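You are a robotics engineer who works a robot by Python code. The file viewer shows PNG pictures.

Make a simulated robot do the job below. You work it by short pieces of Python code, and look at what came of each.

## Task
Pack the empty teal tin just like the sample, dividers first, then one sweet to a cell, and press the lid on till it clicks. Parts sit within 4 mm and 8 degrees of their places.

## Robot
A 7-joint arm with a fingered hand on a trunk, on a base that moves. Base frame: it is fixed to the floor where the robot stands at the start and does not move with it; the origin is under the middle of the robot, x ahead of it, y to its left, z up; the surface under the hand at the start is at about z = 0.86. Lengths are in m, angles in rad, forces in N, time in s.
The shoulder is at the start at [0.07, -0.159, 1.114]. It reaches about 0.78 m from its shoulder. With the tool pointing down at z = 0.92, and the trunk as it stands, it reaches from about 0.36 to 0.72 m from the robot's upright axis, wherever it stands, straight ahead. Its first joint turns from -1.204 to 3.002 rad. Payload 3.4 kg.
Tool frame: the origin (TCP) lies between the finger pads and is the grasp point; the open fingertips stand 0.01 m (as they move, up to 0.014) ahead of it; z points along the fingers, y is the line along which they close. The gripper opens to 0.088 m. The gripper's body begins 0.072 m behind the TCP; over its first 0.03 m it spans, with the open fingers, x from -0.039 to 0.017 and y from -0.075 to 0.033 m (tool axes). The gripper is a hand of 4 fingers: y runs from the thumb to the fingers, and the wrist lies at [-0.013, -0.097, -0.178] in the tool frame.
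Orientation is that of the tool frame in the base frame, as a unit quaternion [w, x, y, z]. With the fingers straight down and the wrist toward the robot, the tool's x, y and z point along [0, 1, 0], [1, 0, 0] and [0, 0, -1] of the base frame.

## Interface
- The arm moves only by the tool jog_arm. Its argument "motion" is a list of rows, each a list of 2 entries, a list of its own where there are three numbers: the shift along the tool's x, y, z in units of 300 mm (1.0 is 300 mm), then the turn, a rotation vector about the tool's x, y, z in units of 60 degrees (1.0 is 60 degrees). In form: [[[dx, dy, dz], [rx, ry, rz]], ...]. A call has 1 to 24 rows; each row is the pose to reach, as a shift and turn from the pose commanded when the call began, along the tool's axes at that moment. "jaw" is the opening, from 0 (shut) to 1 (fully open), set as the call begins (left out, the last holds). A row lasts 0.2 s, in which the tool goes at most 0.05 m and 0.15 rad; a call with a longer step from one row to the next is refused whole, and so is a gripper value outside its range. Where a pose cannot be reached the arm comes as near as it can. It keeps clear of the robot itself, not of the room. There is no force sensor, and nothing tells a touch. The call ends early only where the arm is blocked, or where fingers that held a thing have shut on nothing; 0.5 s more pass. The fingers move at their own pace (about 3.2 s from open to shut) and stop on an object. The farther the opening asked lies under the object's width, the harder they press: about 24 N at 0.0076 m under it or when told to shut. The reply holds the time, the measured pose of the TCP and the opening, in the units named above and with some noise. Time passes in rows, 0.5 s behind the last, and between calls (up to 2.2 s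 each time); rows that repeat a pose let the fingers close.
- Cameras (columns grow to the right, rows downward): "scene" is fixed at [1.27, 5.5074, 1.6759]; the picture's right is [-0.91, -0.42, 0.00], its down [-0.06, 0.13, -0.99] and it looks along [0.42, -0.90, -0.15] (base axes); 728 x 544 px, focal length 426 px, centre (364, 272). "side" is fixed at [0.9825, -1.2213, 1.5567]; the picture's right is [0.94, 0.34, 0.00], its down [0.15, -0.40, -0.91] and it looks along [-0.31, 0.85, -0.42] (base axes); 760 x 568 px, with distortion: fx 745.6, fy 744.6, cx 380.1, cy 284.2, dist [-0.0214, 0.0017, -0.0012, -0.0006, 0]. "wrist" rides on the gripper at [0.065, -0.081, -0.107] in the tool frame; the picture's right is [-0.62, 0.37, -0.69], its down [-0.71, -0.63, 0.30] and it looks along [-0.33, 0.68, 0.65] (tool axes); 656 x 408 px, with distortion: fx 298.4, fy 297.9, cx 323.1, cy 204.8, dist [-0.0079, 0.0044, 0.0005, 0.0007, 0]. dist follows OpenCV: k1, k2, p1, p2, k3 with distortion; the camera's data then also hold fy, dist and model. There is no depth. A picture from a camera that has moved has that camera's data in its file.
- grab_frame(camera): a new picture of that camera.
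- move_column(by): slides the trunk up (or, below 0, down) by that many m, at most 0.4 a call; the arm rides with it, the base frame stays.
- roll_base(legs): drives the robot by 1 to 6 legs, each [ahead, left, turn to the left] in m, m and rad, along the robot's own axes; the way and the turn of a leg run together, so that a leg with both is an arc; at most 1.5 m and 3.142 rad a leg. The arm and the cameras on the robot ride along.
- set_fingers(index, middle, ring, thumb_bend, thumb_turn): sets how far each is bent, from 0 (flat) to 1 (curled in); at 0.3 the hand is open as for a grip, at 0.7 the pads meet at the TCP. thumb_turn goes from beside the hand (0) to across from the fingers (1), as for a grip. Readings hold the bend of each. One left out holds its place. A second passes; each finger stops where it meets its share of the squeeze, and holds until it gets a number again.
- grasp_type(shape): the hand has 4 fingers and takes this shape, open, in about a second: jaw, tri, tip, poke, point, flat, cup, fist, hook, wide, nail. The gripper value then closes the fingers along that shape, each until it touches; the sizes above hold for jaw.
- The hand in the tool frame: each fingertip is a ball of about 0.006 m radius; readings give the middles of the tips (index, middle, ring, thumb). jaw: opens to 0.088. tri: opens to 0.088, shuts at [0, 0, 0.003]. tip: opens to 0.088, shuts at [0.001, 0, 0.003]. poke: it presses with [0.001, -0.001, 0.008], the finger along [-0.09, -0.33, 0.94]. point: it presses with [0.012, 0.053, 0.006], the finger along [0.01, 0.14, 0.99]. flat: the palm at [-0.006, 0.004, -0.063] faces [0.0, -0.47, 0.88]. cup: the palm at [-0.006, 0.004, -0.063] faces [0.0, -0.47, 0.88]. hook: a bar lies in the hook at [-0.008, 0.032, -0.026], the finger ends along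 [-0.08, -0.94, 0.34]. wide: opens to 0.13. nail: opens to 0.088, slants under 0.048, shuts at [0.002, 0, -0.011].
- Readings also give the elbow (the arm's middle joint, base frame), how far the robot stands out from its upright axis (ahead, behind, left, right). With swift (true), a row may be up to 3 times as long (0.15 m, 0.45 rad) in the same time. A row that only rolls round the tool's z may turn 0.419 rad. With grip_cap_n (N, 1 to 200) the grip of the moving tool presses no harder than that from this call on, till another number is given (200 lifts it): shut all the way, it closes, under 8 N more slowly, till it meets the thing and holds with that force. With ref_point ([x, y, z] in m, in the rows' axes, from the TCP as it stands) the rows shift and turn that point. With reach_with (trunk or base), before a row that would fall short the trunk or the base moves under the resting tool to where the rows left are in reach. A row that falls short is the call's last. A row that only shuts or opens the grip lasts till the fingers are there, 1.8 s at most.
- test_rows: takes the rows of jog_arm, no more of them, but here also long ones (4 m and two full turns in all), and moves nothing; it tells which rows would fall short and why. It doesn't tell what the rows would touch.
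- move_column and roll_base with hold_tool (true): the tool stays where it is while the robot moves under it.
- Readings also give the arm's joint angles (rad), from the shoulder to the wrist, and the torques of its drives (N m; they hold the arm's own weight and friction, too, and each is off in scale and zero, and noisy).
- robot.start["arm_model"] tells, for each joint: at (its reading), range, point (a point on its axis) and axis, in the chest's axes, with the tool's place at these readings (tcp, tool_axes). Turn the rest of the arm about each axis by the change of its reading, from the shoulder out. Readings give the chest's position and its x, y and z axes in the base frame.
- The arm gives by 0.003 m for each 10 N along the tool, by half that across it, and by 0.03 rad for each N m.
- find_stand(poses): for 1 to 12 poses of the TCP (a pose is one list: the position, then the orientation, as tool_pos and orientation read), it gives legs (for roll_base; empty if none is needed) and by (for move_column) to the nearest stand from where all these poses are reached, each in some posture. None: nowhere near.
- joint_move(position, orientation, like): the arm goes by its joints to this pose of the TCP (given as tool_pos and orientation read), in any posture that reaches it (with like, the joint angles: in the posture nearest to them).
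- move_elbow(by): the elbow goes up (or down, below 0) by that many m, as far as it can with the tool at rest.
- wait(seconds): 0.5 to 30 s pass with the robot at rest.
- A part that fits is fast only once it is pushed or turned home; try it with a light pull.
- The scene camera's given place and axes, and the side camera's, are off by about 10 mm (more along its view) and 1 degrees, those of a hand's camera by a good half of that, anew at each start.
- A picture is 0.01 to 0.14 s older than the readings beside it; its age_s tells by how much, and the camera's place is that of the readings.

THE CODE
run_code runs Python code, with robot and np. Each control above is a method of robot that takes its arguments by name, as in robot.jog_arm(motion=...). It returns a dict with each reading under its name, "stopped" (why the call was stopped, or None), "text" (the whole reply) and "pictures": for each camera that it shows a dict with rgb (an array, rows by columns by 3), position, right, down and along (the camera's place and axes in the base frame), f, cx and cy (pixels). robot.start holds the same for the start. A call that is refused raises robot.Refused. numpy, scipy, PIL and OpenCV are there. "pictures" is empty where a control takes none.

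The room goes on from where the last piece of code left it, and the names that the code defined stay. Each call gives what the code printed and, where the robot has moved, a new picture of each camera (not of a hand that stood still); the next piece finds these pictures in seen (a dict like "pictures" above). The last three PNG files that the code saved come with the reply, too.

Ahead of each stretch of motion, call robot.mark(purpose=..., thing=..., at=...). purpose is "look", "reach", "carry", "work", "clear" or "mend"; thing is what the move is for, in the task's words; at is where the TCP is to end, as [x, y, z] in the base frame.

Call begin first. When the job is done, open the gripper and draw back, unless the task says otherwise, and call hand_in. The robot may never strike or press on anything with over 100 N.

Request:
begin()

```text
The code runs in /workdir/runs/start0.
t: 0.0
tool_pos: [0.5458, -0.0573, 1.1929]
orientation: [0.0, 0.707, 0.707, 0.0]
gripper_width: 0.0878
shape: jaw
bend: [0.3, 0.3, 0.3, 0.3, 0.97]
fingertips: [[0.0048, 0.0497, 0.0022], [-0.0088, 0.0498, 0.0031], [-0.0227, 0.0502, -0.0003], [0.0001, -0.0501, 0.0008]]
joint angles: [2.88, 0.026, 0.318, 1.452, -0.358, -0.843, 0.424]
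joint torques: [9.2, 1.11, 0.43, -6.37, -0.04, 0.44, 0.01]
elbow: [0.1685, -0.1562, 1.3766]
trunk travel left (down, up): [-0.737, 0.103]
robot x, y, heading: [0.0013, -0.0001, 0.003]
stands out: [0.61, 0.225, 0.226, 0.227]
chest position: [0.0002, -0.0016, 1.1153]
chest axes: [[1.0, 0.0, -0.0005], [0.0, 1.0, 0.0007], [0.0005, -0.0007, 1.0]]
at 0 s; pictures: scene, wrist, side
```

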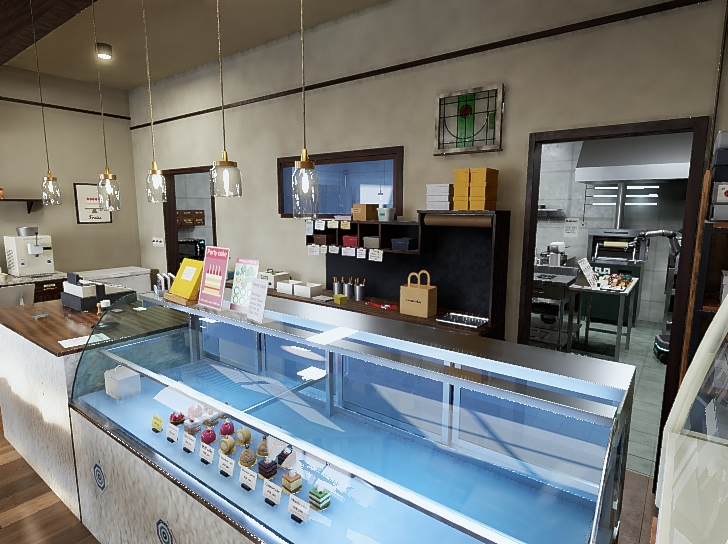

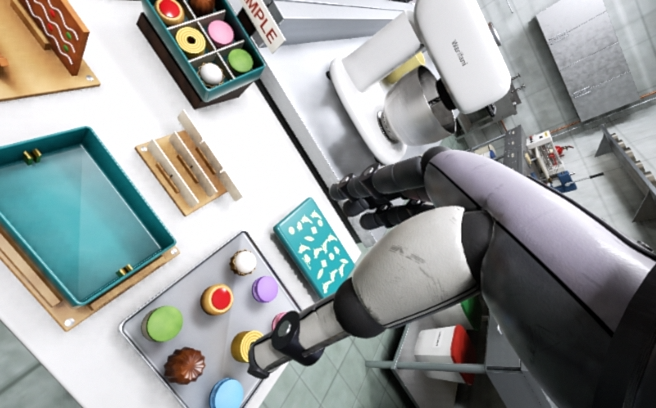

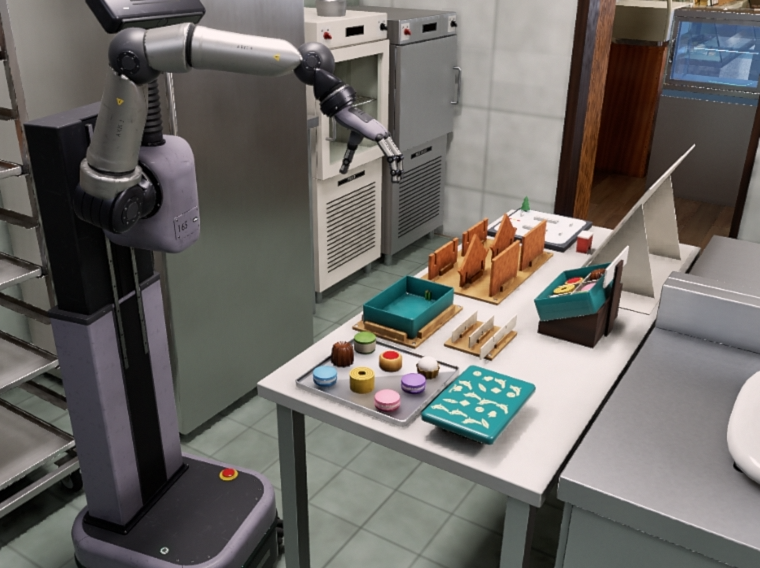

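```python
from PIL import Image
import cv2, json
S=robot.start
print(S.keys())
for k,v in S.items():
    if k not in('pictures','text'): print(k,v)
for k,p in S['pictures'].items():
    print(k,{a:b for a,b in p.items() if a!='rgb'})
def crop(p,box,s,name):
    im=Image.fromarray(p['rgb'] if isinstance(p,dict) else p).crop(box)
    im=im.resize((int(im.width*s),int(im.height*s)),Image.BICUBIC); im.save(name)
crop(S['pictures']['side'],(280,220,660,460),4,'a.png')
crop(S['pictures']['wrist'],(0,0,380,408),3,'b.png')
crop(S['pictures']['scene'],(540,210,700,370),6,'c.png')
```

```text
dict_keys(['stopped', 'text', 't', 'tool_pos', 'orientation', 'gripper_width', 'shape', 'bend', 'fingertips', 'joint angles', 'joint torques', 'elbow', 'trunk travel left (down, up)', 'robot x, y, heading', 'stands out', 'chest position', 'chest axes', 'pictures', 'arm_model'])
stopped None
t 0.0
tool_pos [0.5458, -0.0573, 1.1929]
orientation [0.0, 0.707, 0.707, 0.0]
gripper_width 0.0878
shape jaw
bend [0.3, 0.3, 0.3, 0.3, 0.97]
fingertips [[0.0048, 0.0497, 0.0022], [-0.0088, 0.0498, 0.0031], [-0.0227, 0.0502, -0.0003], [0.0001, -0.0501, 0.0008]]
joint angles [2.88, 0.026, 0.318, 1.452, -0.358, -0.843, 0.424]
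joint torques [9.2, 1.11, 0.43, -6.37, -0.04, 0.44, 0.01]
elbow [0.1685, -0.1562, 1.3766]
trunk travel left (down, up) [-0.737, 0.103]
robot x, y, heading [0.0013, -0.0001, 0.003]
stands out [0.61, 0.225, 0.226, 0.227]
chest position [0.0002, -0.0016, 1.1153]
chest axes [[1.0, 0.0, -0.0005], [0.0, 1.0, 0.0007], [0.0005, -0.0007, 1.0]]
arm_model {'at': [2.88049, 0.02635, 0.31817, 1.45211, -0.35797, -0.84369, 0.42446], 'range': [[-1.15192, 2.96706], [-0.40143, 2.56563], [-2.56563, 2.56563], [0.03491, 2.51327], [-2.86234, 2.86234], [-2.00713, 2.00713], [-3.00197, 3.00197]], 'point': [[0.0695, -0.0914, 0.0004], [0.0695, -0.158, 0.0004], [0.0911, -0.1602, 0.0815], [0.1678, -0.1563, 0.2638], [0.2603, -0.1293, 0.2807], [0.4479, -0.0683, 0.2567], [0.481, -0.0683, 0.2128]], 'axis': [[0.0, -1.0, 0.0007], [0.9662, -0.0002, -0.2577], [0.2576, -0.0257, 0.9659], [-0.2957, 0.9496, 0.1041], [0.9439, 0.3072, -0.1209], [0.3284, -0.9113, 0.2483], [0.6022, -0.0005, -0.7984]], 'slides': [False, False, False, False, False, False, False], 'tcp': [0.5449, -0.0558, 0.0789], 'tool_axes': [[0.0003, 1.0, -0.0004], [1.0, -0.0003, 0.0004], [0.0004, -0.0004, -1.0]]}
scene {'position': array([1.27  , 5.5074, 1.6759]), 'right': array([-0.9068, -0.4216,  0.    ]), 'down': array([-0.0618,  0.1328, -0.9892]), 'along': array([ 0.4171, -0.897 , -0.1465]), 'f': 426.1, 'cx': 364.0, 'cy': 272.0, 'age_s': 0.063}
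wrist {'position': array([0.4645, 0.0076, 1.3008]), 'right': array([ 0.3674, -0.6208,  0.6926]), 'down': array([-0.6304, -0.7137, -0.3052]), 'along': array([ 0.6838, -0.3245, -0.6535]), 'f': 298.4, 'cx': 323.1, 'cy': 204.8, 'fy': 297.9, 'dist': array([-0.0079,  0.0044,  0.0005,  0.0007,  0.    ]), 'model': 'radial', 'age_s': 0.022}
side {'position': array([ 0.9825, -1.2213,  1.5567]), 'right': array([0.9388, 0.3446, 0.    ]), 'down': array([ 0.1462, -0.3984, -0.9055]), 'along': array([-0.312 ,  0.85  , -0.4244]), 'f': 745.6, 'cx': 380.1, 'cy': 284.2, 'fy': 744.6, 'dist': array([-0.0214,  0.0017, -0.0012, -0.0006,  0.    ]), 'model': 'radial', 'age_s': 0.057}
at 0 s; pictures: a.png, b.png, c.png
```

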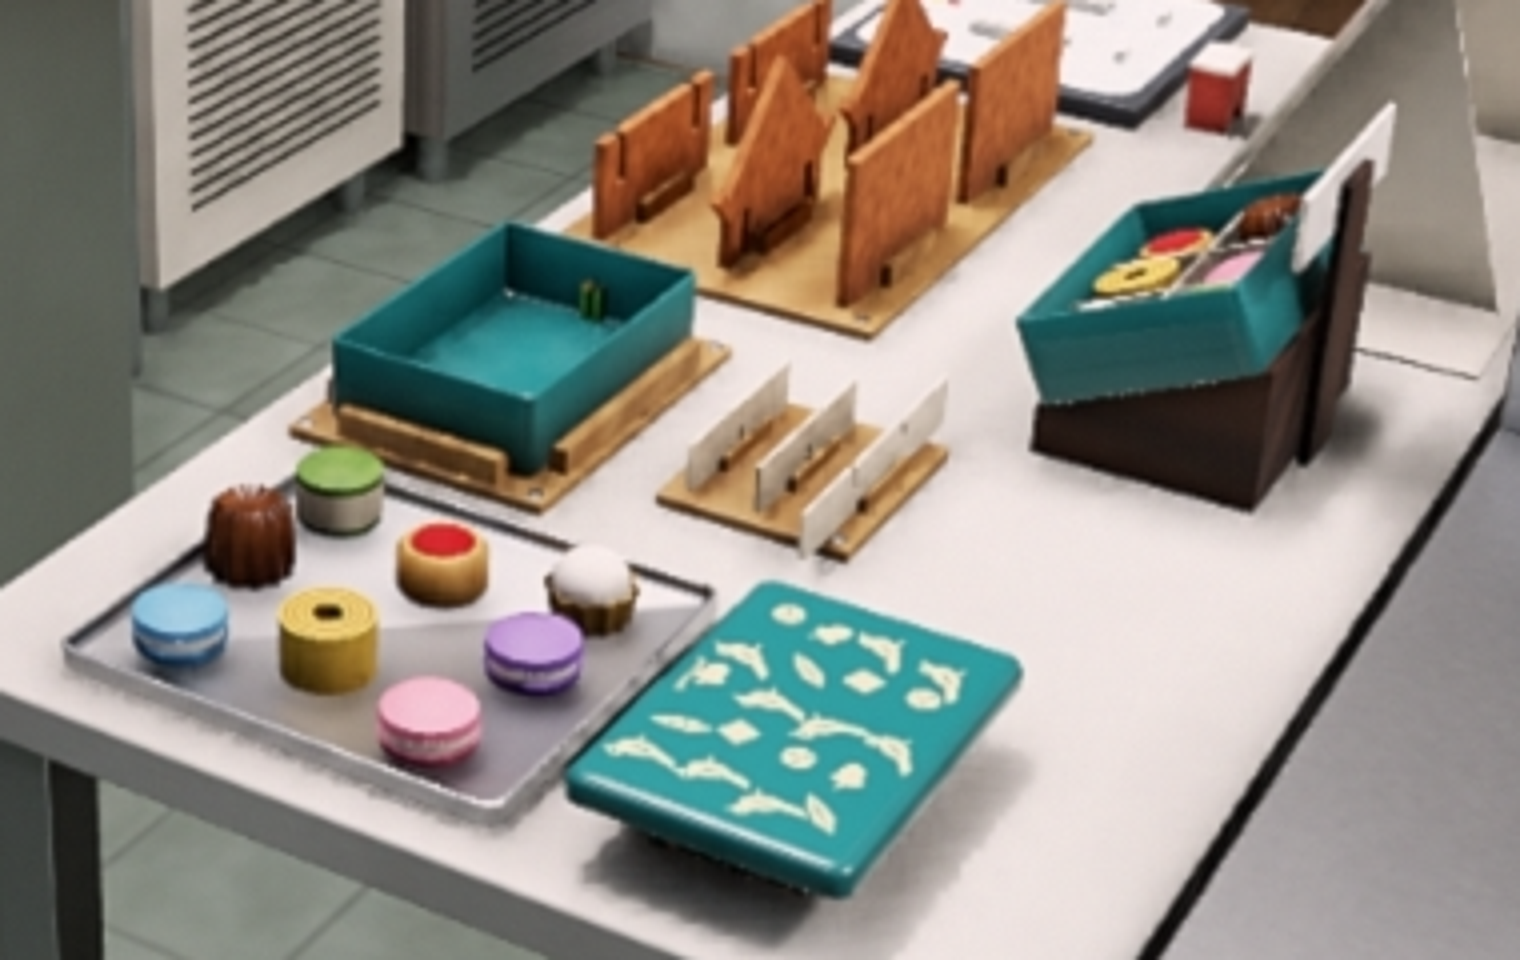

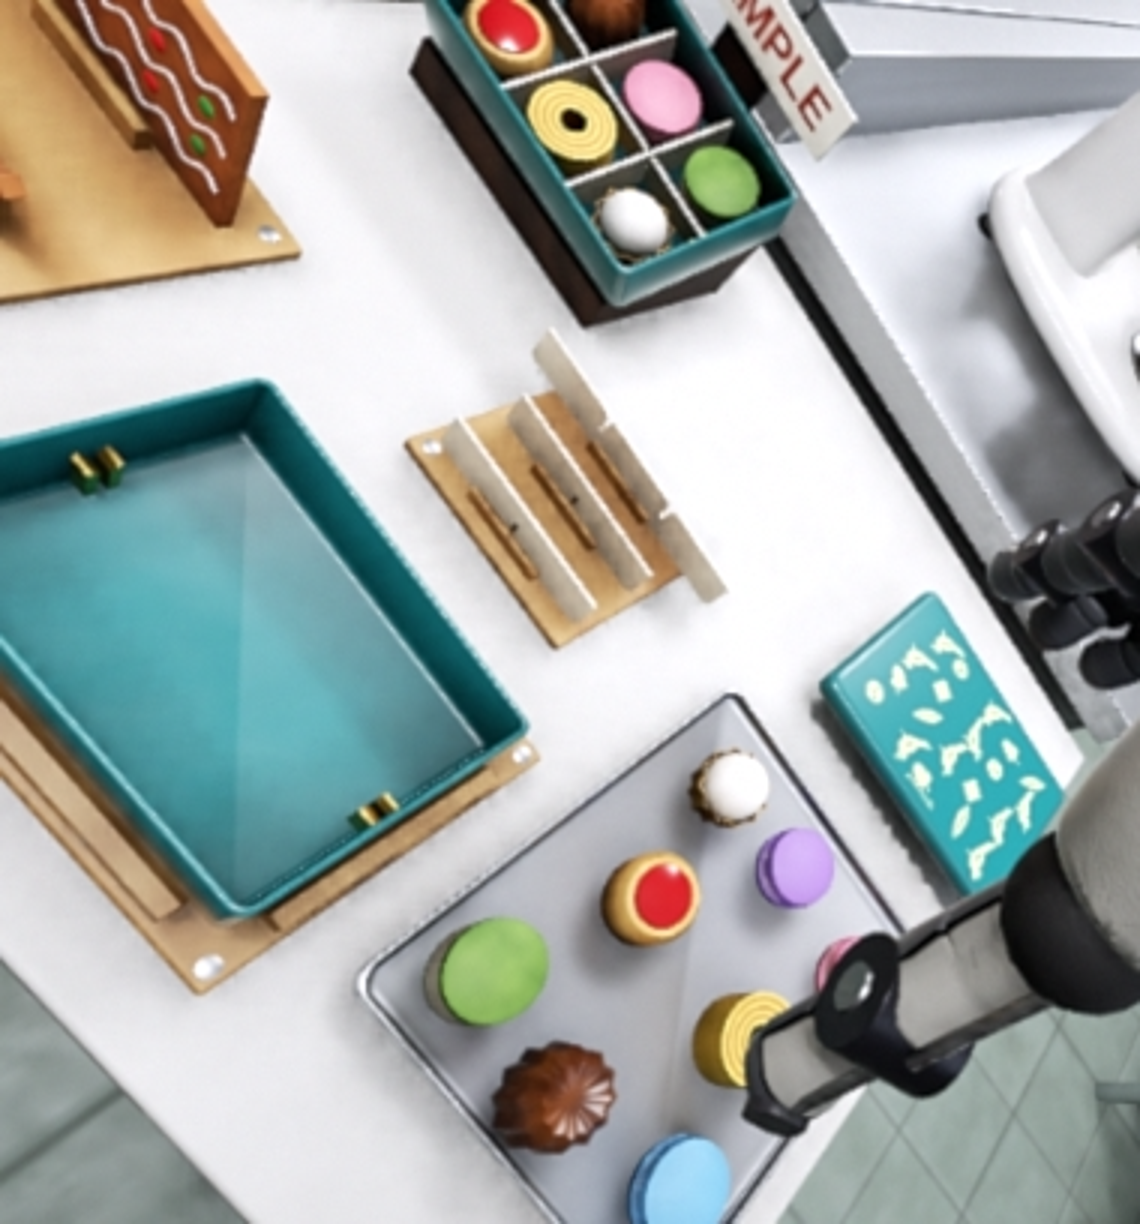

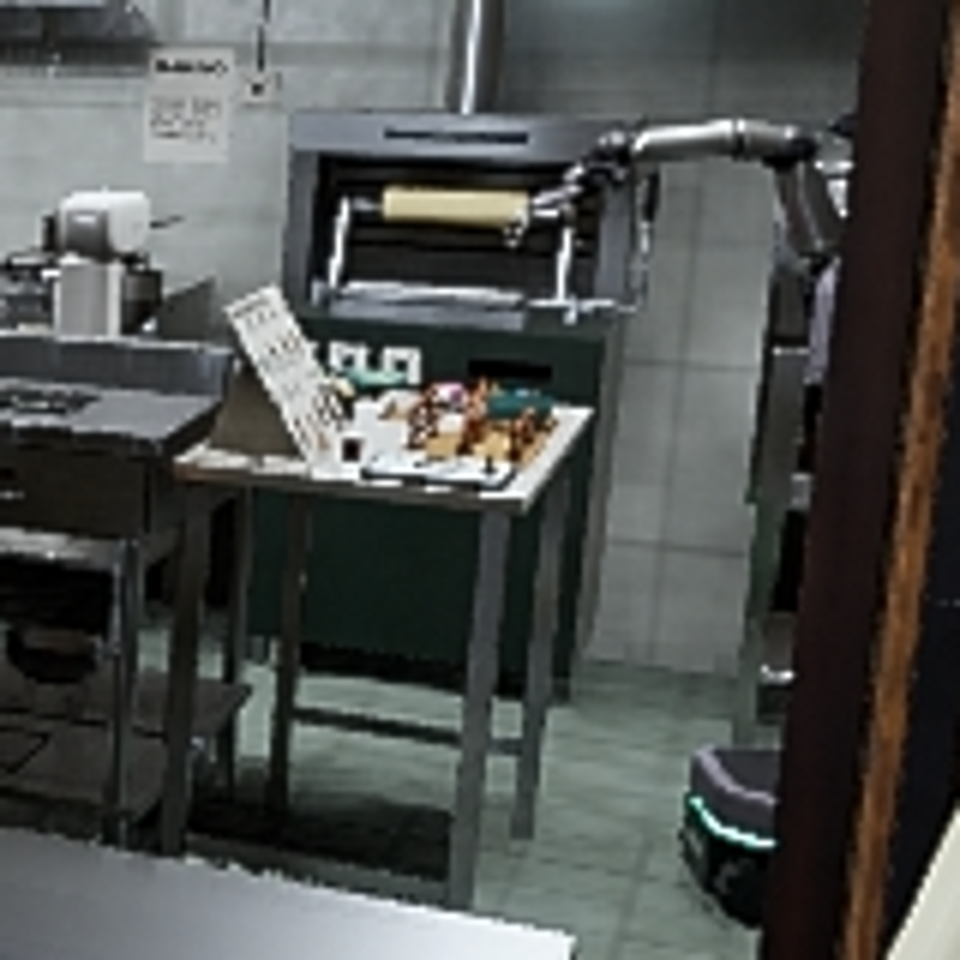

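```python
from scipy.spatial.transform import Rotation as Rot
from scipy.optimize import least_squares
def grab(cam,n=6):
    ims=[];ps=[]
    for i in range(n):
        r=robot.grab_frame(camera=cam); p=r['pictures'][cam]; ims.append(p['rgb'].astype(float)); ps.append(p)
    p=dict(ps[-1]); p['rgb']=np.clip(np.mean(ims,0)+.5,0,255).astype(np.uint8)
    for k in ('position','right','down','along'): p[k]=np.mean([q[k] for q in ps],0)
    p['all']=ps; p['r']=r
    return p
W0=grab('wrist'); S0=grab('side')
print(W0['r'].keys()); print(W0['r']['text'])
for q in W0['all']: print(q['position'],q['along'],q['right'])
def gcrop(p,box,s,name,step=10):
    from PIL import ImageDraw
    im=Image.fromarray(p['rgb'] if isinstance(p,dict) else p).crop(box)
    im=im.resize((int(im.width*s),int(im.height*s)),Image.BICUBIC)
    d=ImageDraw.Draw(im)
    for x in range((box[0]//step+1)*step,box[2],step):
        X=(x-box[0]+.5)*s; d.line([(X,0),(X,8)],fill=(255,0,0)); d.text((X+2,8),str(x),fill=(255,0,0))
        for y in range((box[1]//step+1)*step,box[3],step):
            Y=(y-box[1]+.5)*s; d.point([(X,Y),(X+1,Y),(X,Y+1),(X-1,Y),(X,Y-1)],fill=(255,0,0))
    for y in range((box[1]//step+1)*step,box[3],step):
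        Y=(y-box[1]+.5)*s; d.line([(0,Y),(8,Y)],fill=(255,0,0)); d.text((10,Y-5),str(y),fill=(255,0,0))
    im.save(name)
gcrop(S0,(345,265,535,375),8,'a.png')
gcrop(W0,(0,100,260,340),5,'b.png')
gcrop(W0,(125,100,250,225),9,'c.png')
```

```text
dict_keys(['stopped', 'text', 'taken', 'pictures'])
taken
[0.4645 0.0076 1.3008] [ 0.6838 -0.3245 -0.6535] [ 0.3674 -0.6208  0.6926]
[0.4645 0.0076 1.3008] [ 0.6838 -0.3245 -0.6535] [ 0.3674 -0.6208  0.6926]
[0.4645 0.0076 1.3008] [ 0.6838 -0.3245 -0.6535] [ 0.3674 -0.6208  0.6926]
[0.4645 0.0076 1.3008] [ 0.6838 -0.3245 -0.6535] [ 0.3674 -0.6208  0.6926]
[0.4645 0.0076 1.3008] [ 0.6838 -0.3245 -0.6535] [ 0.3674 -0.6208  0.6926]
[0.4645 0.0076 1.3008] [ 0.6838 -0.3245 -0.6535] [ 0.3674 -0.6208  0.6926]
at 0 s; pictures: a.png, b.png, c.png
```

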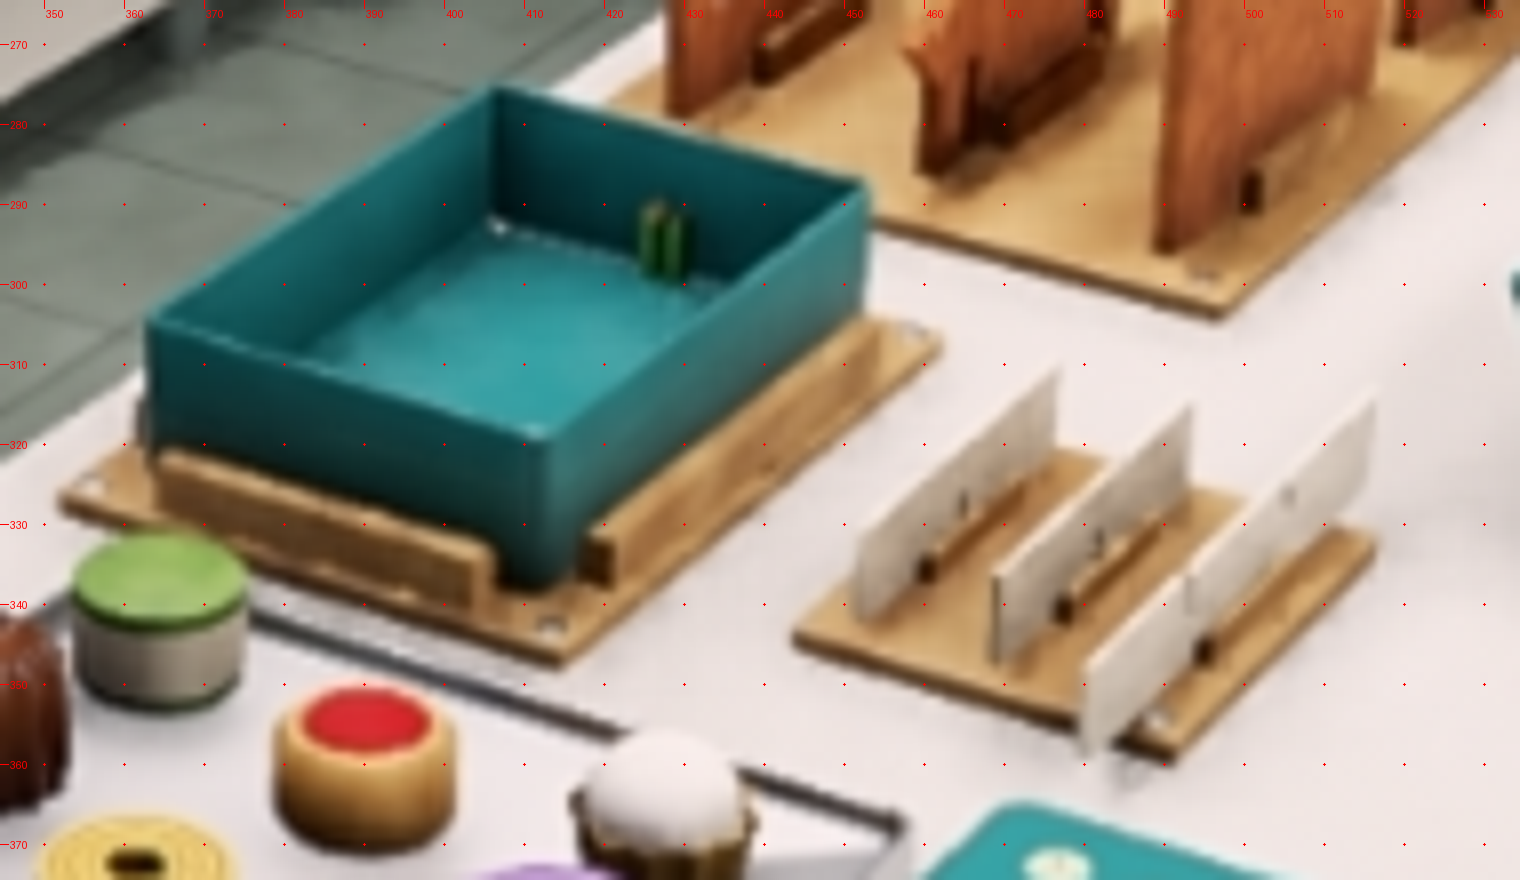

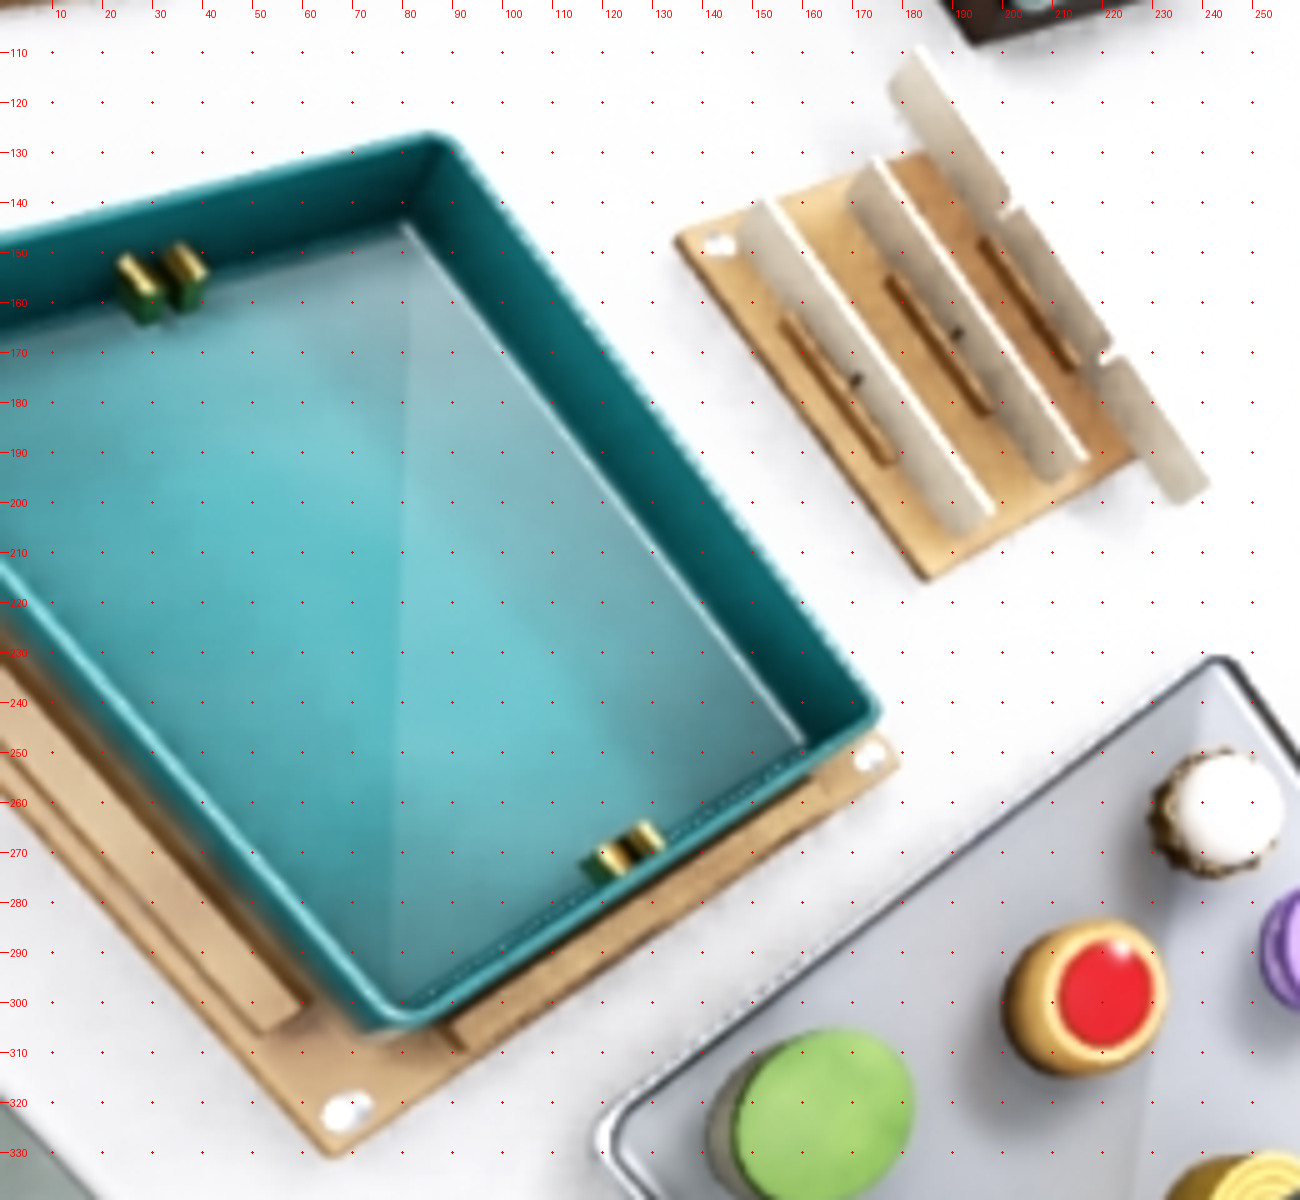

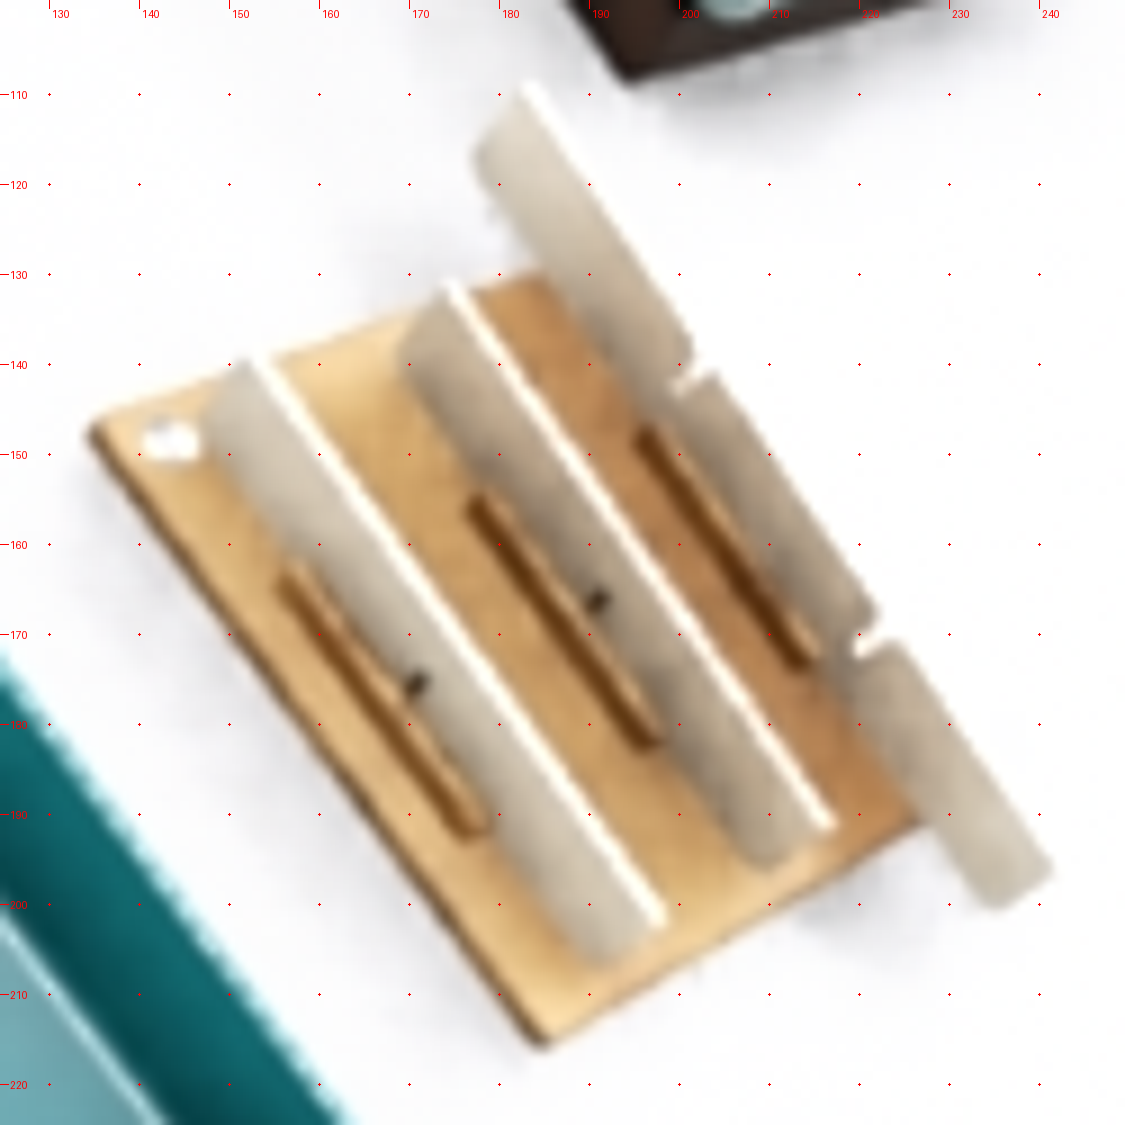

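```python
def camRt(p): return np.array([p['right'],p['down'],p['along']]).T, np.array(p['position'])
def orth(R):
    u,s,vt=np.linalg.svd(R); return u@vt
def Kof(p): return np.array([[p['f'],0,p['cx']],[0,p.get('fy',p['f']),p['cy']],[0,0,1]]), np.array(p.get('dist',np.zeros(5)),float)
def ray(p,uv,Rt=None):
    R,t=Rt if Rt is not None else camRt(p); K,d=Kof(p)
    n=cv2.undistortPoints(np.array(uv,float).reshape(1,1,2),K,d).ravel()
    v=orth(R)@np.array([n[0],n[1],1]); return t,v/np.linalg.norm(v)
def proj(p,X,Rt=None):
    R,t=Rt if Rt is not None else camRt(p); K,d=Kof(p)
    X=np.atleast_2d(X); c=(X-t)@R; x=c[:,0]/c[:,2]; y=c[:,1]/c[:,2]; r2=x*x+y*y
    k=1+d[0]*r2+d[1]*r2*r2+d[4]*r2**3
    xd=x*k+2*d[2]*x*y+d[3]*(r2+2*x*x); yd=y*k+d[2]*(r2+2*y*y)+2*d[3]*x*y
    return np.c_[K[0,0]*xd+K[0,2],K[1,1]*yd+K[1,2]]
def tri(rays):
    A=np.zeros((3,3));b=np.zeros(3)
    for o,v in rays:
        M=np.eye(3)-np.outer(v,v);A+=M;b+=M@o
    X=np.linalg.solve(A,b)
    return X,[np.linalg.norm(np.cross(X-o,v)) for o,v in rays]
def onz(p,uv,z,Rt=None):
    o,v=ray(p,uv,Rt); return o+v*(z-o[2])/v[2]
def px(box,s): return lambda X,Y:(X/s+box[0]-.5,Y/s+box[1]-.5)
a=px((345,265),8);b=px((0,100),5);c=px((125,100),9)
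pts={'scr_mm':(a(90,486),b(346,1111)),'scr_pm':(a(552,625),b(869,755)),
'brd_mm':(a(60,494),b(332,1158)),'brd_pm':(a(562,655),b(899,764)),
'tin_mm':(a(148,318),b(402,1025)),'tin_pm':(a(545,435),b(880,712)),'tin_pp':(a(868,183),b(440,130)),
'rack_mm':(a(795,632),c(543,1043)),
's1m':(a(858,541),c(660,922)),'s1p':(a(1058,368),c(258,358)),
's2m':(a(997,577),c(830,826)),'s2p':(a(1190,403),c(450,283)),
'lm':(a(1087,668),c(1058,866)),'lp':(a(1374,398),c(528,82))}
np.set_printoptions(precision=4,suppress=True,linewidth=150)
for k,(s,w) in pts.items():
    X,e=tri([ray(S0,s),ray(W0,w)]); print(k,X,np.round(e,4))
gcrop(S0,(285,325,545,455),6,'a.png')
gcrop(W0,(110,180,390,408),5,'b.png')
gcrop(W0,(0,0,300,120),5,'c.png')
```

```text
scr_mm [ 0.4972 -0.0188  0.8604] [0.0068 0.0068]
scr_pm [ 0.6255 -0.0461  0.8625] [0.0072 0.0072]
brd_mm [ 0.4902 -0.0236  0.8591] [0.0059 0.0059]
brd_pm [ 0.6304 -0.0541  0.8596] [0.007 0.007]
tin_mm [ 0.5097 -0.0116  0.9058] [0.0064 0.0064]
tin_pm [ 0.619  -0.0353  0.9067] [0.0068 0.0068]
tin_pp [0.6533 0.1289 0.907 ] [0.0082 0.0082]
rack_mm [ 0.6777 -0.0227  0.8589] [0.0067 0.0067]
s1m [ 0.6922 -0.0205  0.8859] [0.0078 0.0078]
s1p [0.7148 0.0827 0.8867] [0.0077 0.0077]
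s2m [ 0.7272 -0.0282  0.8874] [0.0077 0.0077]
s2p [0.7497 0.0763 0.887 ] [0.0083 0.0083]
lm [ 0.756  -0.0616  0.8869] [0.0075 0.0075]
lp [0.791  0.0964 0.8866] [0.0085 0.0085]
at 0 s; pictures: a.png, b.png, c.png
```

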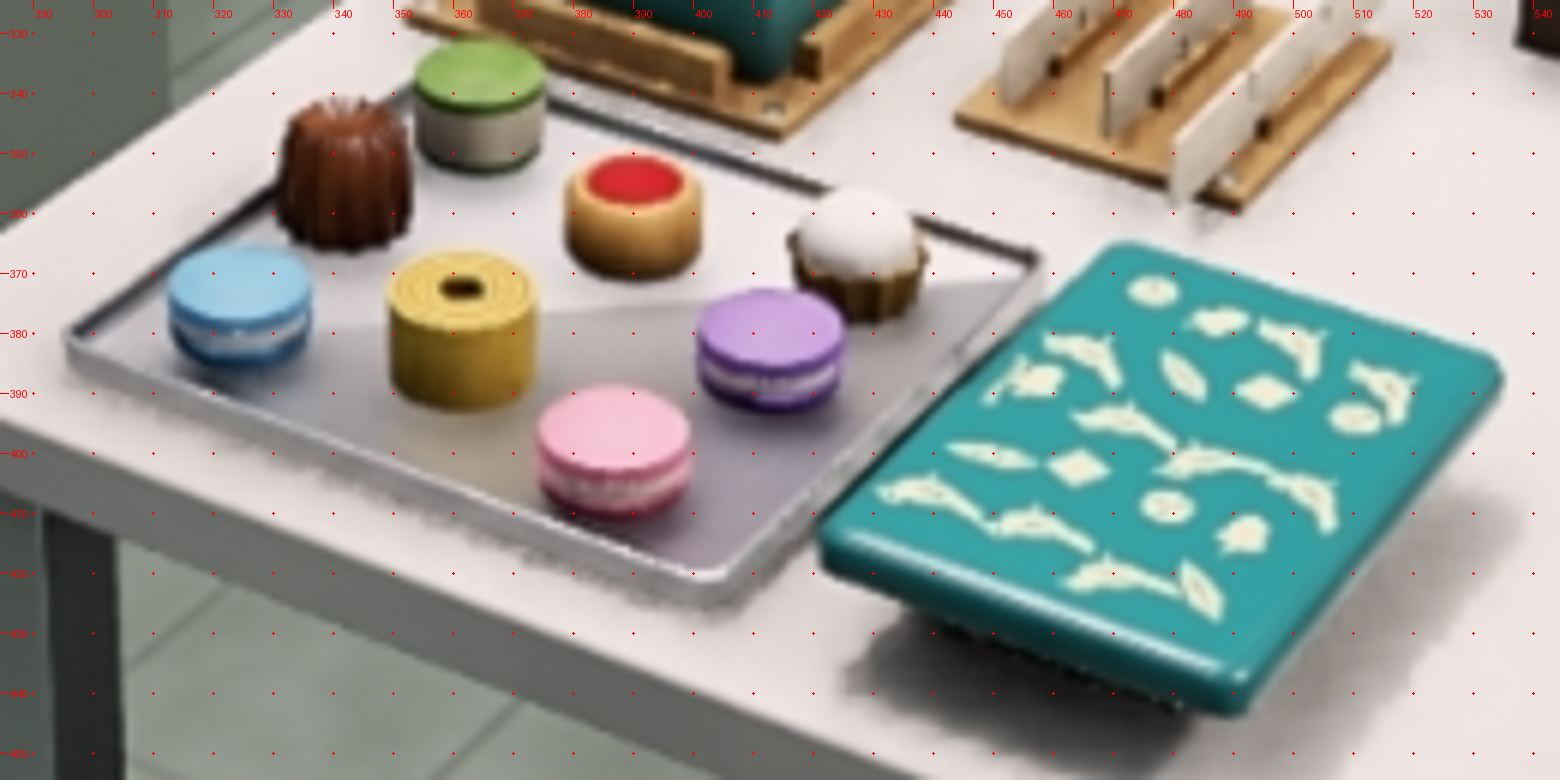

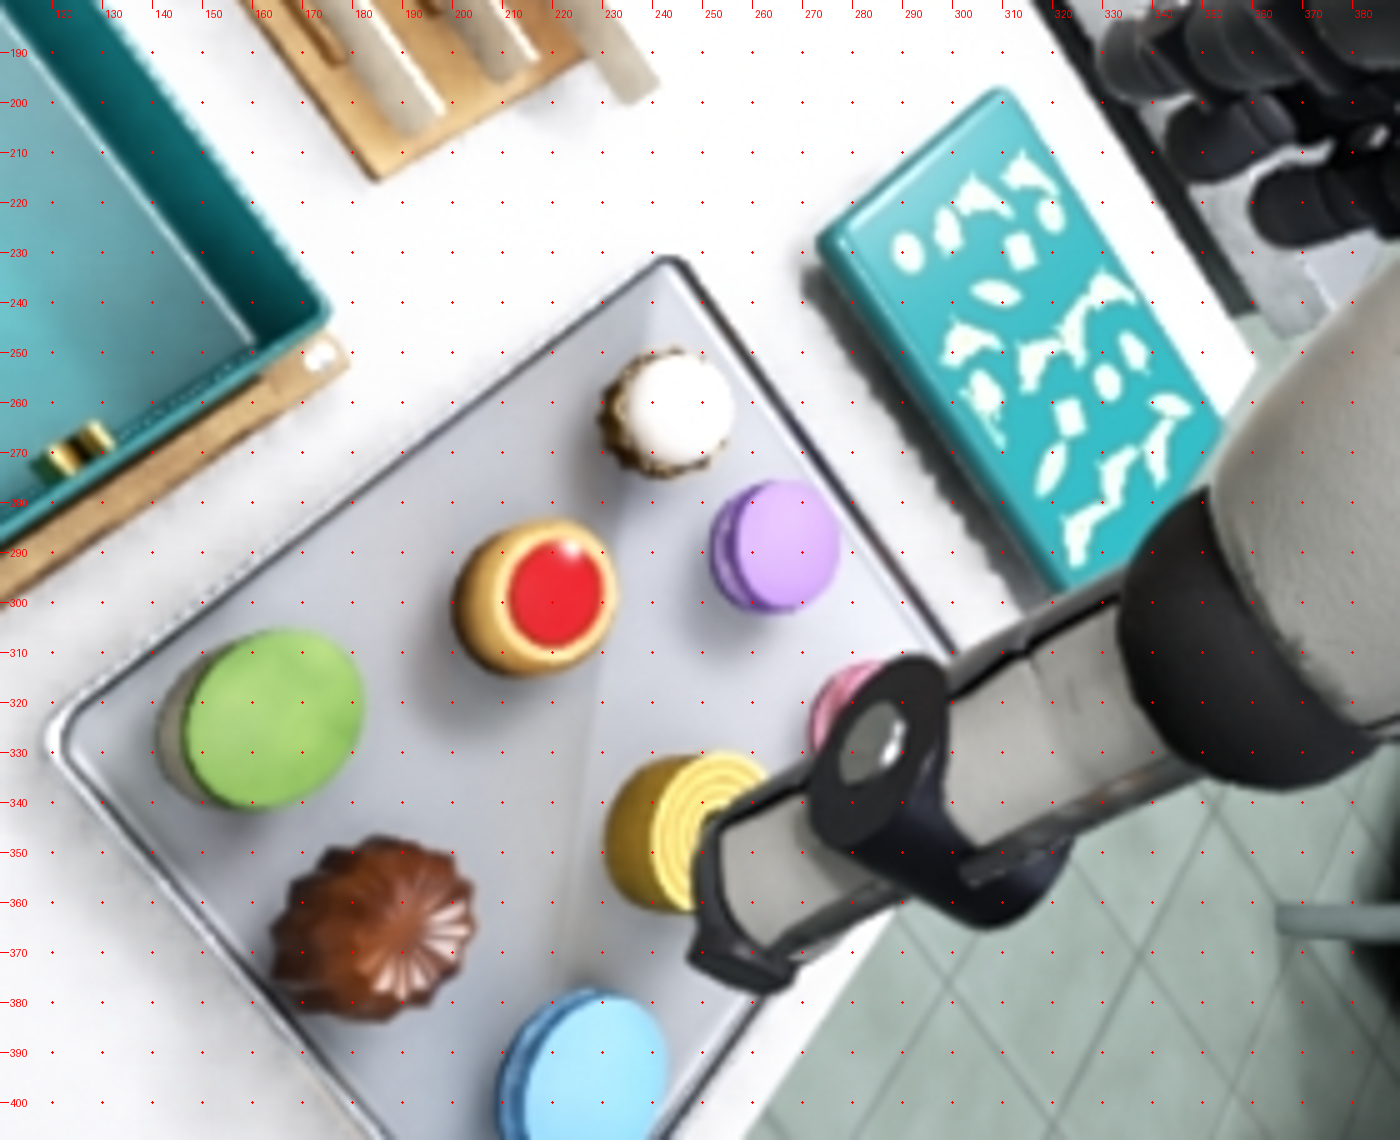

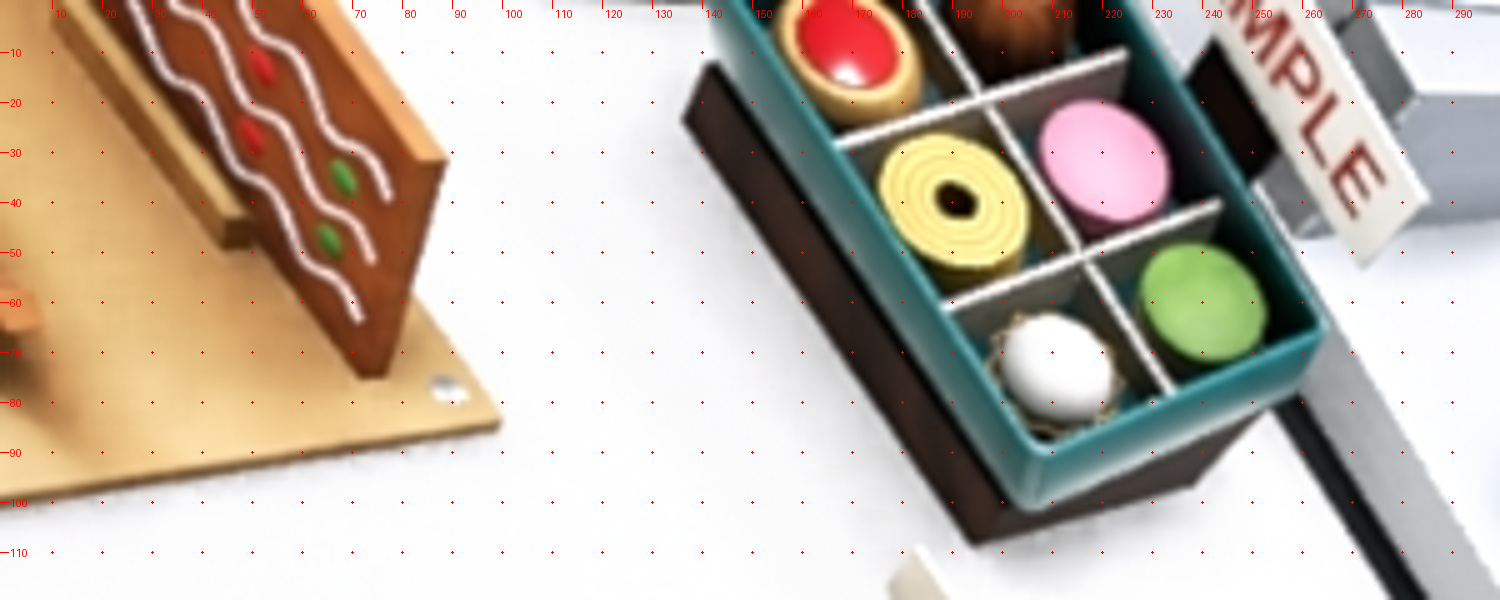

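```python
a=px((285,325),6);b=px((110,180),5);c=px((0,0),5);a8=px((345,265),8)
pts.update({'green':(a(480,72),b(275,718)),'jam':(a(635,180),b(556,594)),'purple':(a(771,327),b(787,543)),
'lid_c1':(a(1152,291),b(907,253)),'lid_d1':(a(1265,391),b(1020,251)),'lid_d2':(a(1079,468),b(1070,417)),'lid_c2':(a(1167,506),b(1107,382)),'lid_l1':(a(1184,376),b(995,293)),
'tray_pp':(a(1040,255),b(672,256)),
'gb_scr':(a8(1203,277),c(448,389)),'gb_c':(a8(1222,312),c(500,422)),
})
names=list(pts)
def corr(p,d):
    R,t=camRt(p); R=orth(R); return R@Rot.from_rotvec(d[:3]).as_matrix(), t+R@d[3:]
X0=np.array([tri([ray(S0,s),ray(W0,w)])[0] for s,w in pts.values()])
def res(x):
    ds,dw=x[:6],x[6:12];X=x[12:].reshape(-1,3)
    r=[(proj(S0,X,corr(S0,ds))-np.array([v[0] for v in pts.values()])).ravel()/.5,(proj(W0,X,corr(W0,dw))-np.array([v[1] for v in pts.values()])).ravel()/.5,
       ds[:3]/.012,ds[3:]/.008,dw[:3]/.007,dw[3:]/.004]
    return np.concatenate(r)
sol=least_squares(res,np.r_[np.zeros(12),X0.ravel()]); print(sol.x[:12],sol.cost)
X=sol.x[12:].reshape(-1,3); P=dict(zip(names,X))
for k in P: print(k,P[k])
ds=sol.x[:6]
for k,uv,z in [('yellow',a(461,287),.887),('pink',a(614,428),.88),('blue',a(240,284),.88),('can',a(345,115),.895),('white',a(858,225),.88),('lid_mp',a(1118,236),.9),('lid_pp',a(1510,362),.9),('lid_mm',a(815,520),.9),('lid_pm',a(1243,682),.9)]:
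    print(k,onz(S0,uv,z,corr(S0,ds)))
for uv in [(258,383),(541,495),(699,247),(345,322)]: print(onz(S0,uv,.856,corr(S0,ds)))
def Rdown(yaw):
    # tool y along heading yaw (deg), z down
    a=np.radians(yaw); y=np.array([np.cos(a),np.sin(a),0]); z=np.array([0,0,-1.]); return np.c_[np.cross(y,z),y,z]
def quat(R):
    q=Rot.from_matrix(R).as_quat(); return [q[3],q[0],q[1],q[2]]
def Rq(q): return Rot.from_quat([q[1],q[2],q[3],q[0]]).as_matrix()
poses=[[.773,.018,.88]+quat(Rdown(-12)),[.58,.058,.88]+quat(Rdown(-12)),[.586,.086,.88]+quat(Rdown(78)),[.575,.03,.88]+quat(Rdown(78)),[.75,-.22,.9]+quat(Rdown(-12)),[.5,-.14,.88]+quat(Rdown(33)),[.62,.11,.88]+quat(Rdown(33))]
print(robot.find_stand(poses=poses)['text'])
```

```text
[ 0.0053  0.0059 -0.0001  0.0022 -0.0023 -0.0005 -0.0006 -0.0007  0.0003 -0.0004  0.0007  0.0002] 4.153331252452131
scr_mm [ 0.5015 -0.0158  0.8705]
scr_pm [ 0.6284 -0.0426  0.87  ]
brd_mm [ 0.4941 -0.0206  0.8692]
brd_pm [ 0.6331 -0.0505  0.8669]
tin_mm [ 0.5135 -0.0088  0.9153]
tin_pm [ 0.6217 -0.032   0.9138]
tin_pp [0.6572 0.1312 0.9134]
rack_mm [ 0.6804 -0.0195  0.8655]
s1m [ 0.6952 -0.0172  0.8922]
s1p [0.7183 0.0854 0.8924]
s2m [ 0.7302 -0.025   0.8931]
s2p [0.7534 0.0792 0.8924]
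lm [ 0.7589 -0.0583  0.8923]
lp [0.7952 0.0994 0.8914]
green [ 0.548  -0.0913  0.893 ]
jam [ 0.6129 -0.1319  0.8898]
purple [ 0.6729 -0.1873  0.8843]
lid_c1 [ 0.7751 -0.1605  0.9021]
lid_d1 [ 0.8152 -0.1995  0.9017]
lid_d2 [ 0.7772 -0.2524  0.9018]
lid_c2 [ 0.8026 -0.2611  0.9013]
lid_l1 [ 0.7928 -0.1992  0.9013]
tray_pp [ 0.7285 -0.1025  0.8707]
gb_scr [0.7327 0.1982 0.8684]
gb_c [0.7399 0.1879 0.8638]
yellow [ 0.5845 -0.2016  0.887 ]
pink [ 0.646 -0.245  0.88 ]
blue [ 0.5199 -0.2114  0.88  ]
can [ 0.5208 -0.1338  0.895 ]
white [ 0.6778 -0.1183  0.88  ]
lid_mp [ 0.7584 -0.1312  0.9   ]
lid_pp [ 0.8746 -0.1599  0.9   ]
lid_mm [ 0.7186 -0.2963  0.9   ]
lid_pm [ 0.8367 -0.3266  0.9   ]
[ 0.4095 -0.2498  0.856 ]
[ 0.9197 -0.3731  0.856 ]
[1.1534 0.7011 0.856 ]
[0.465  0.0147 0.856 ]
legs: [[0.15, 0.075, 0.0]]
by: 0.0
at 0 s; pictures: scene, wrist, side
```

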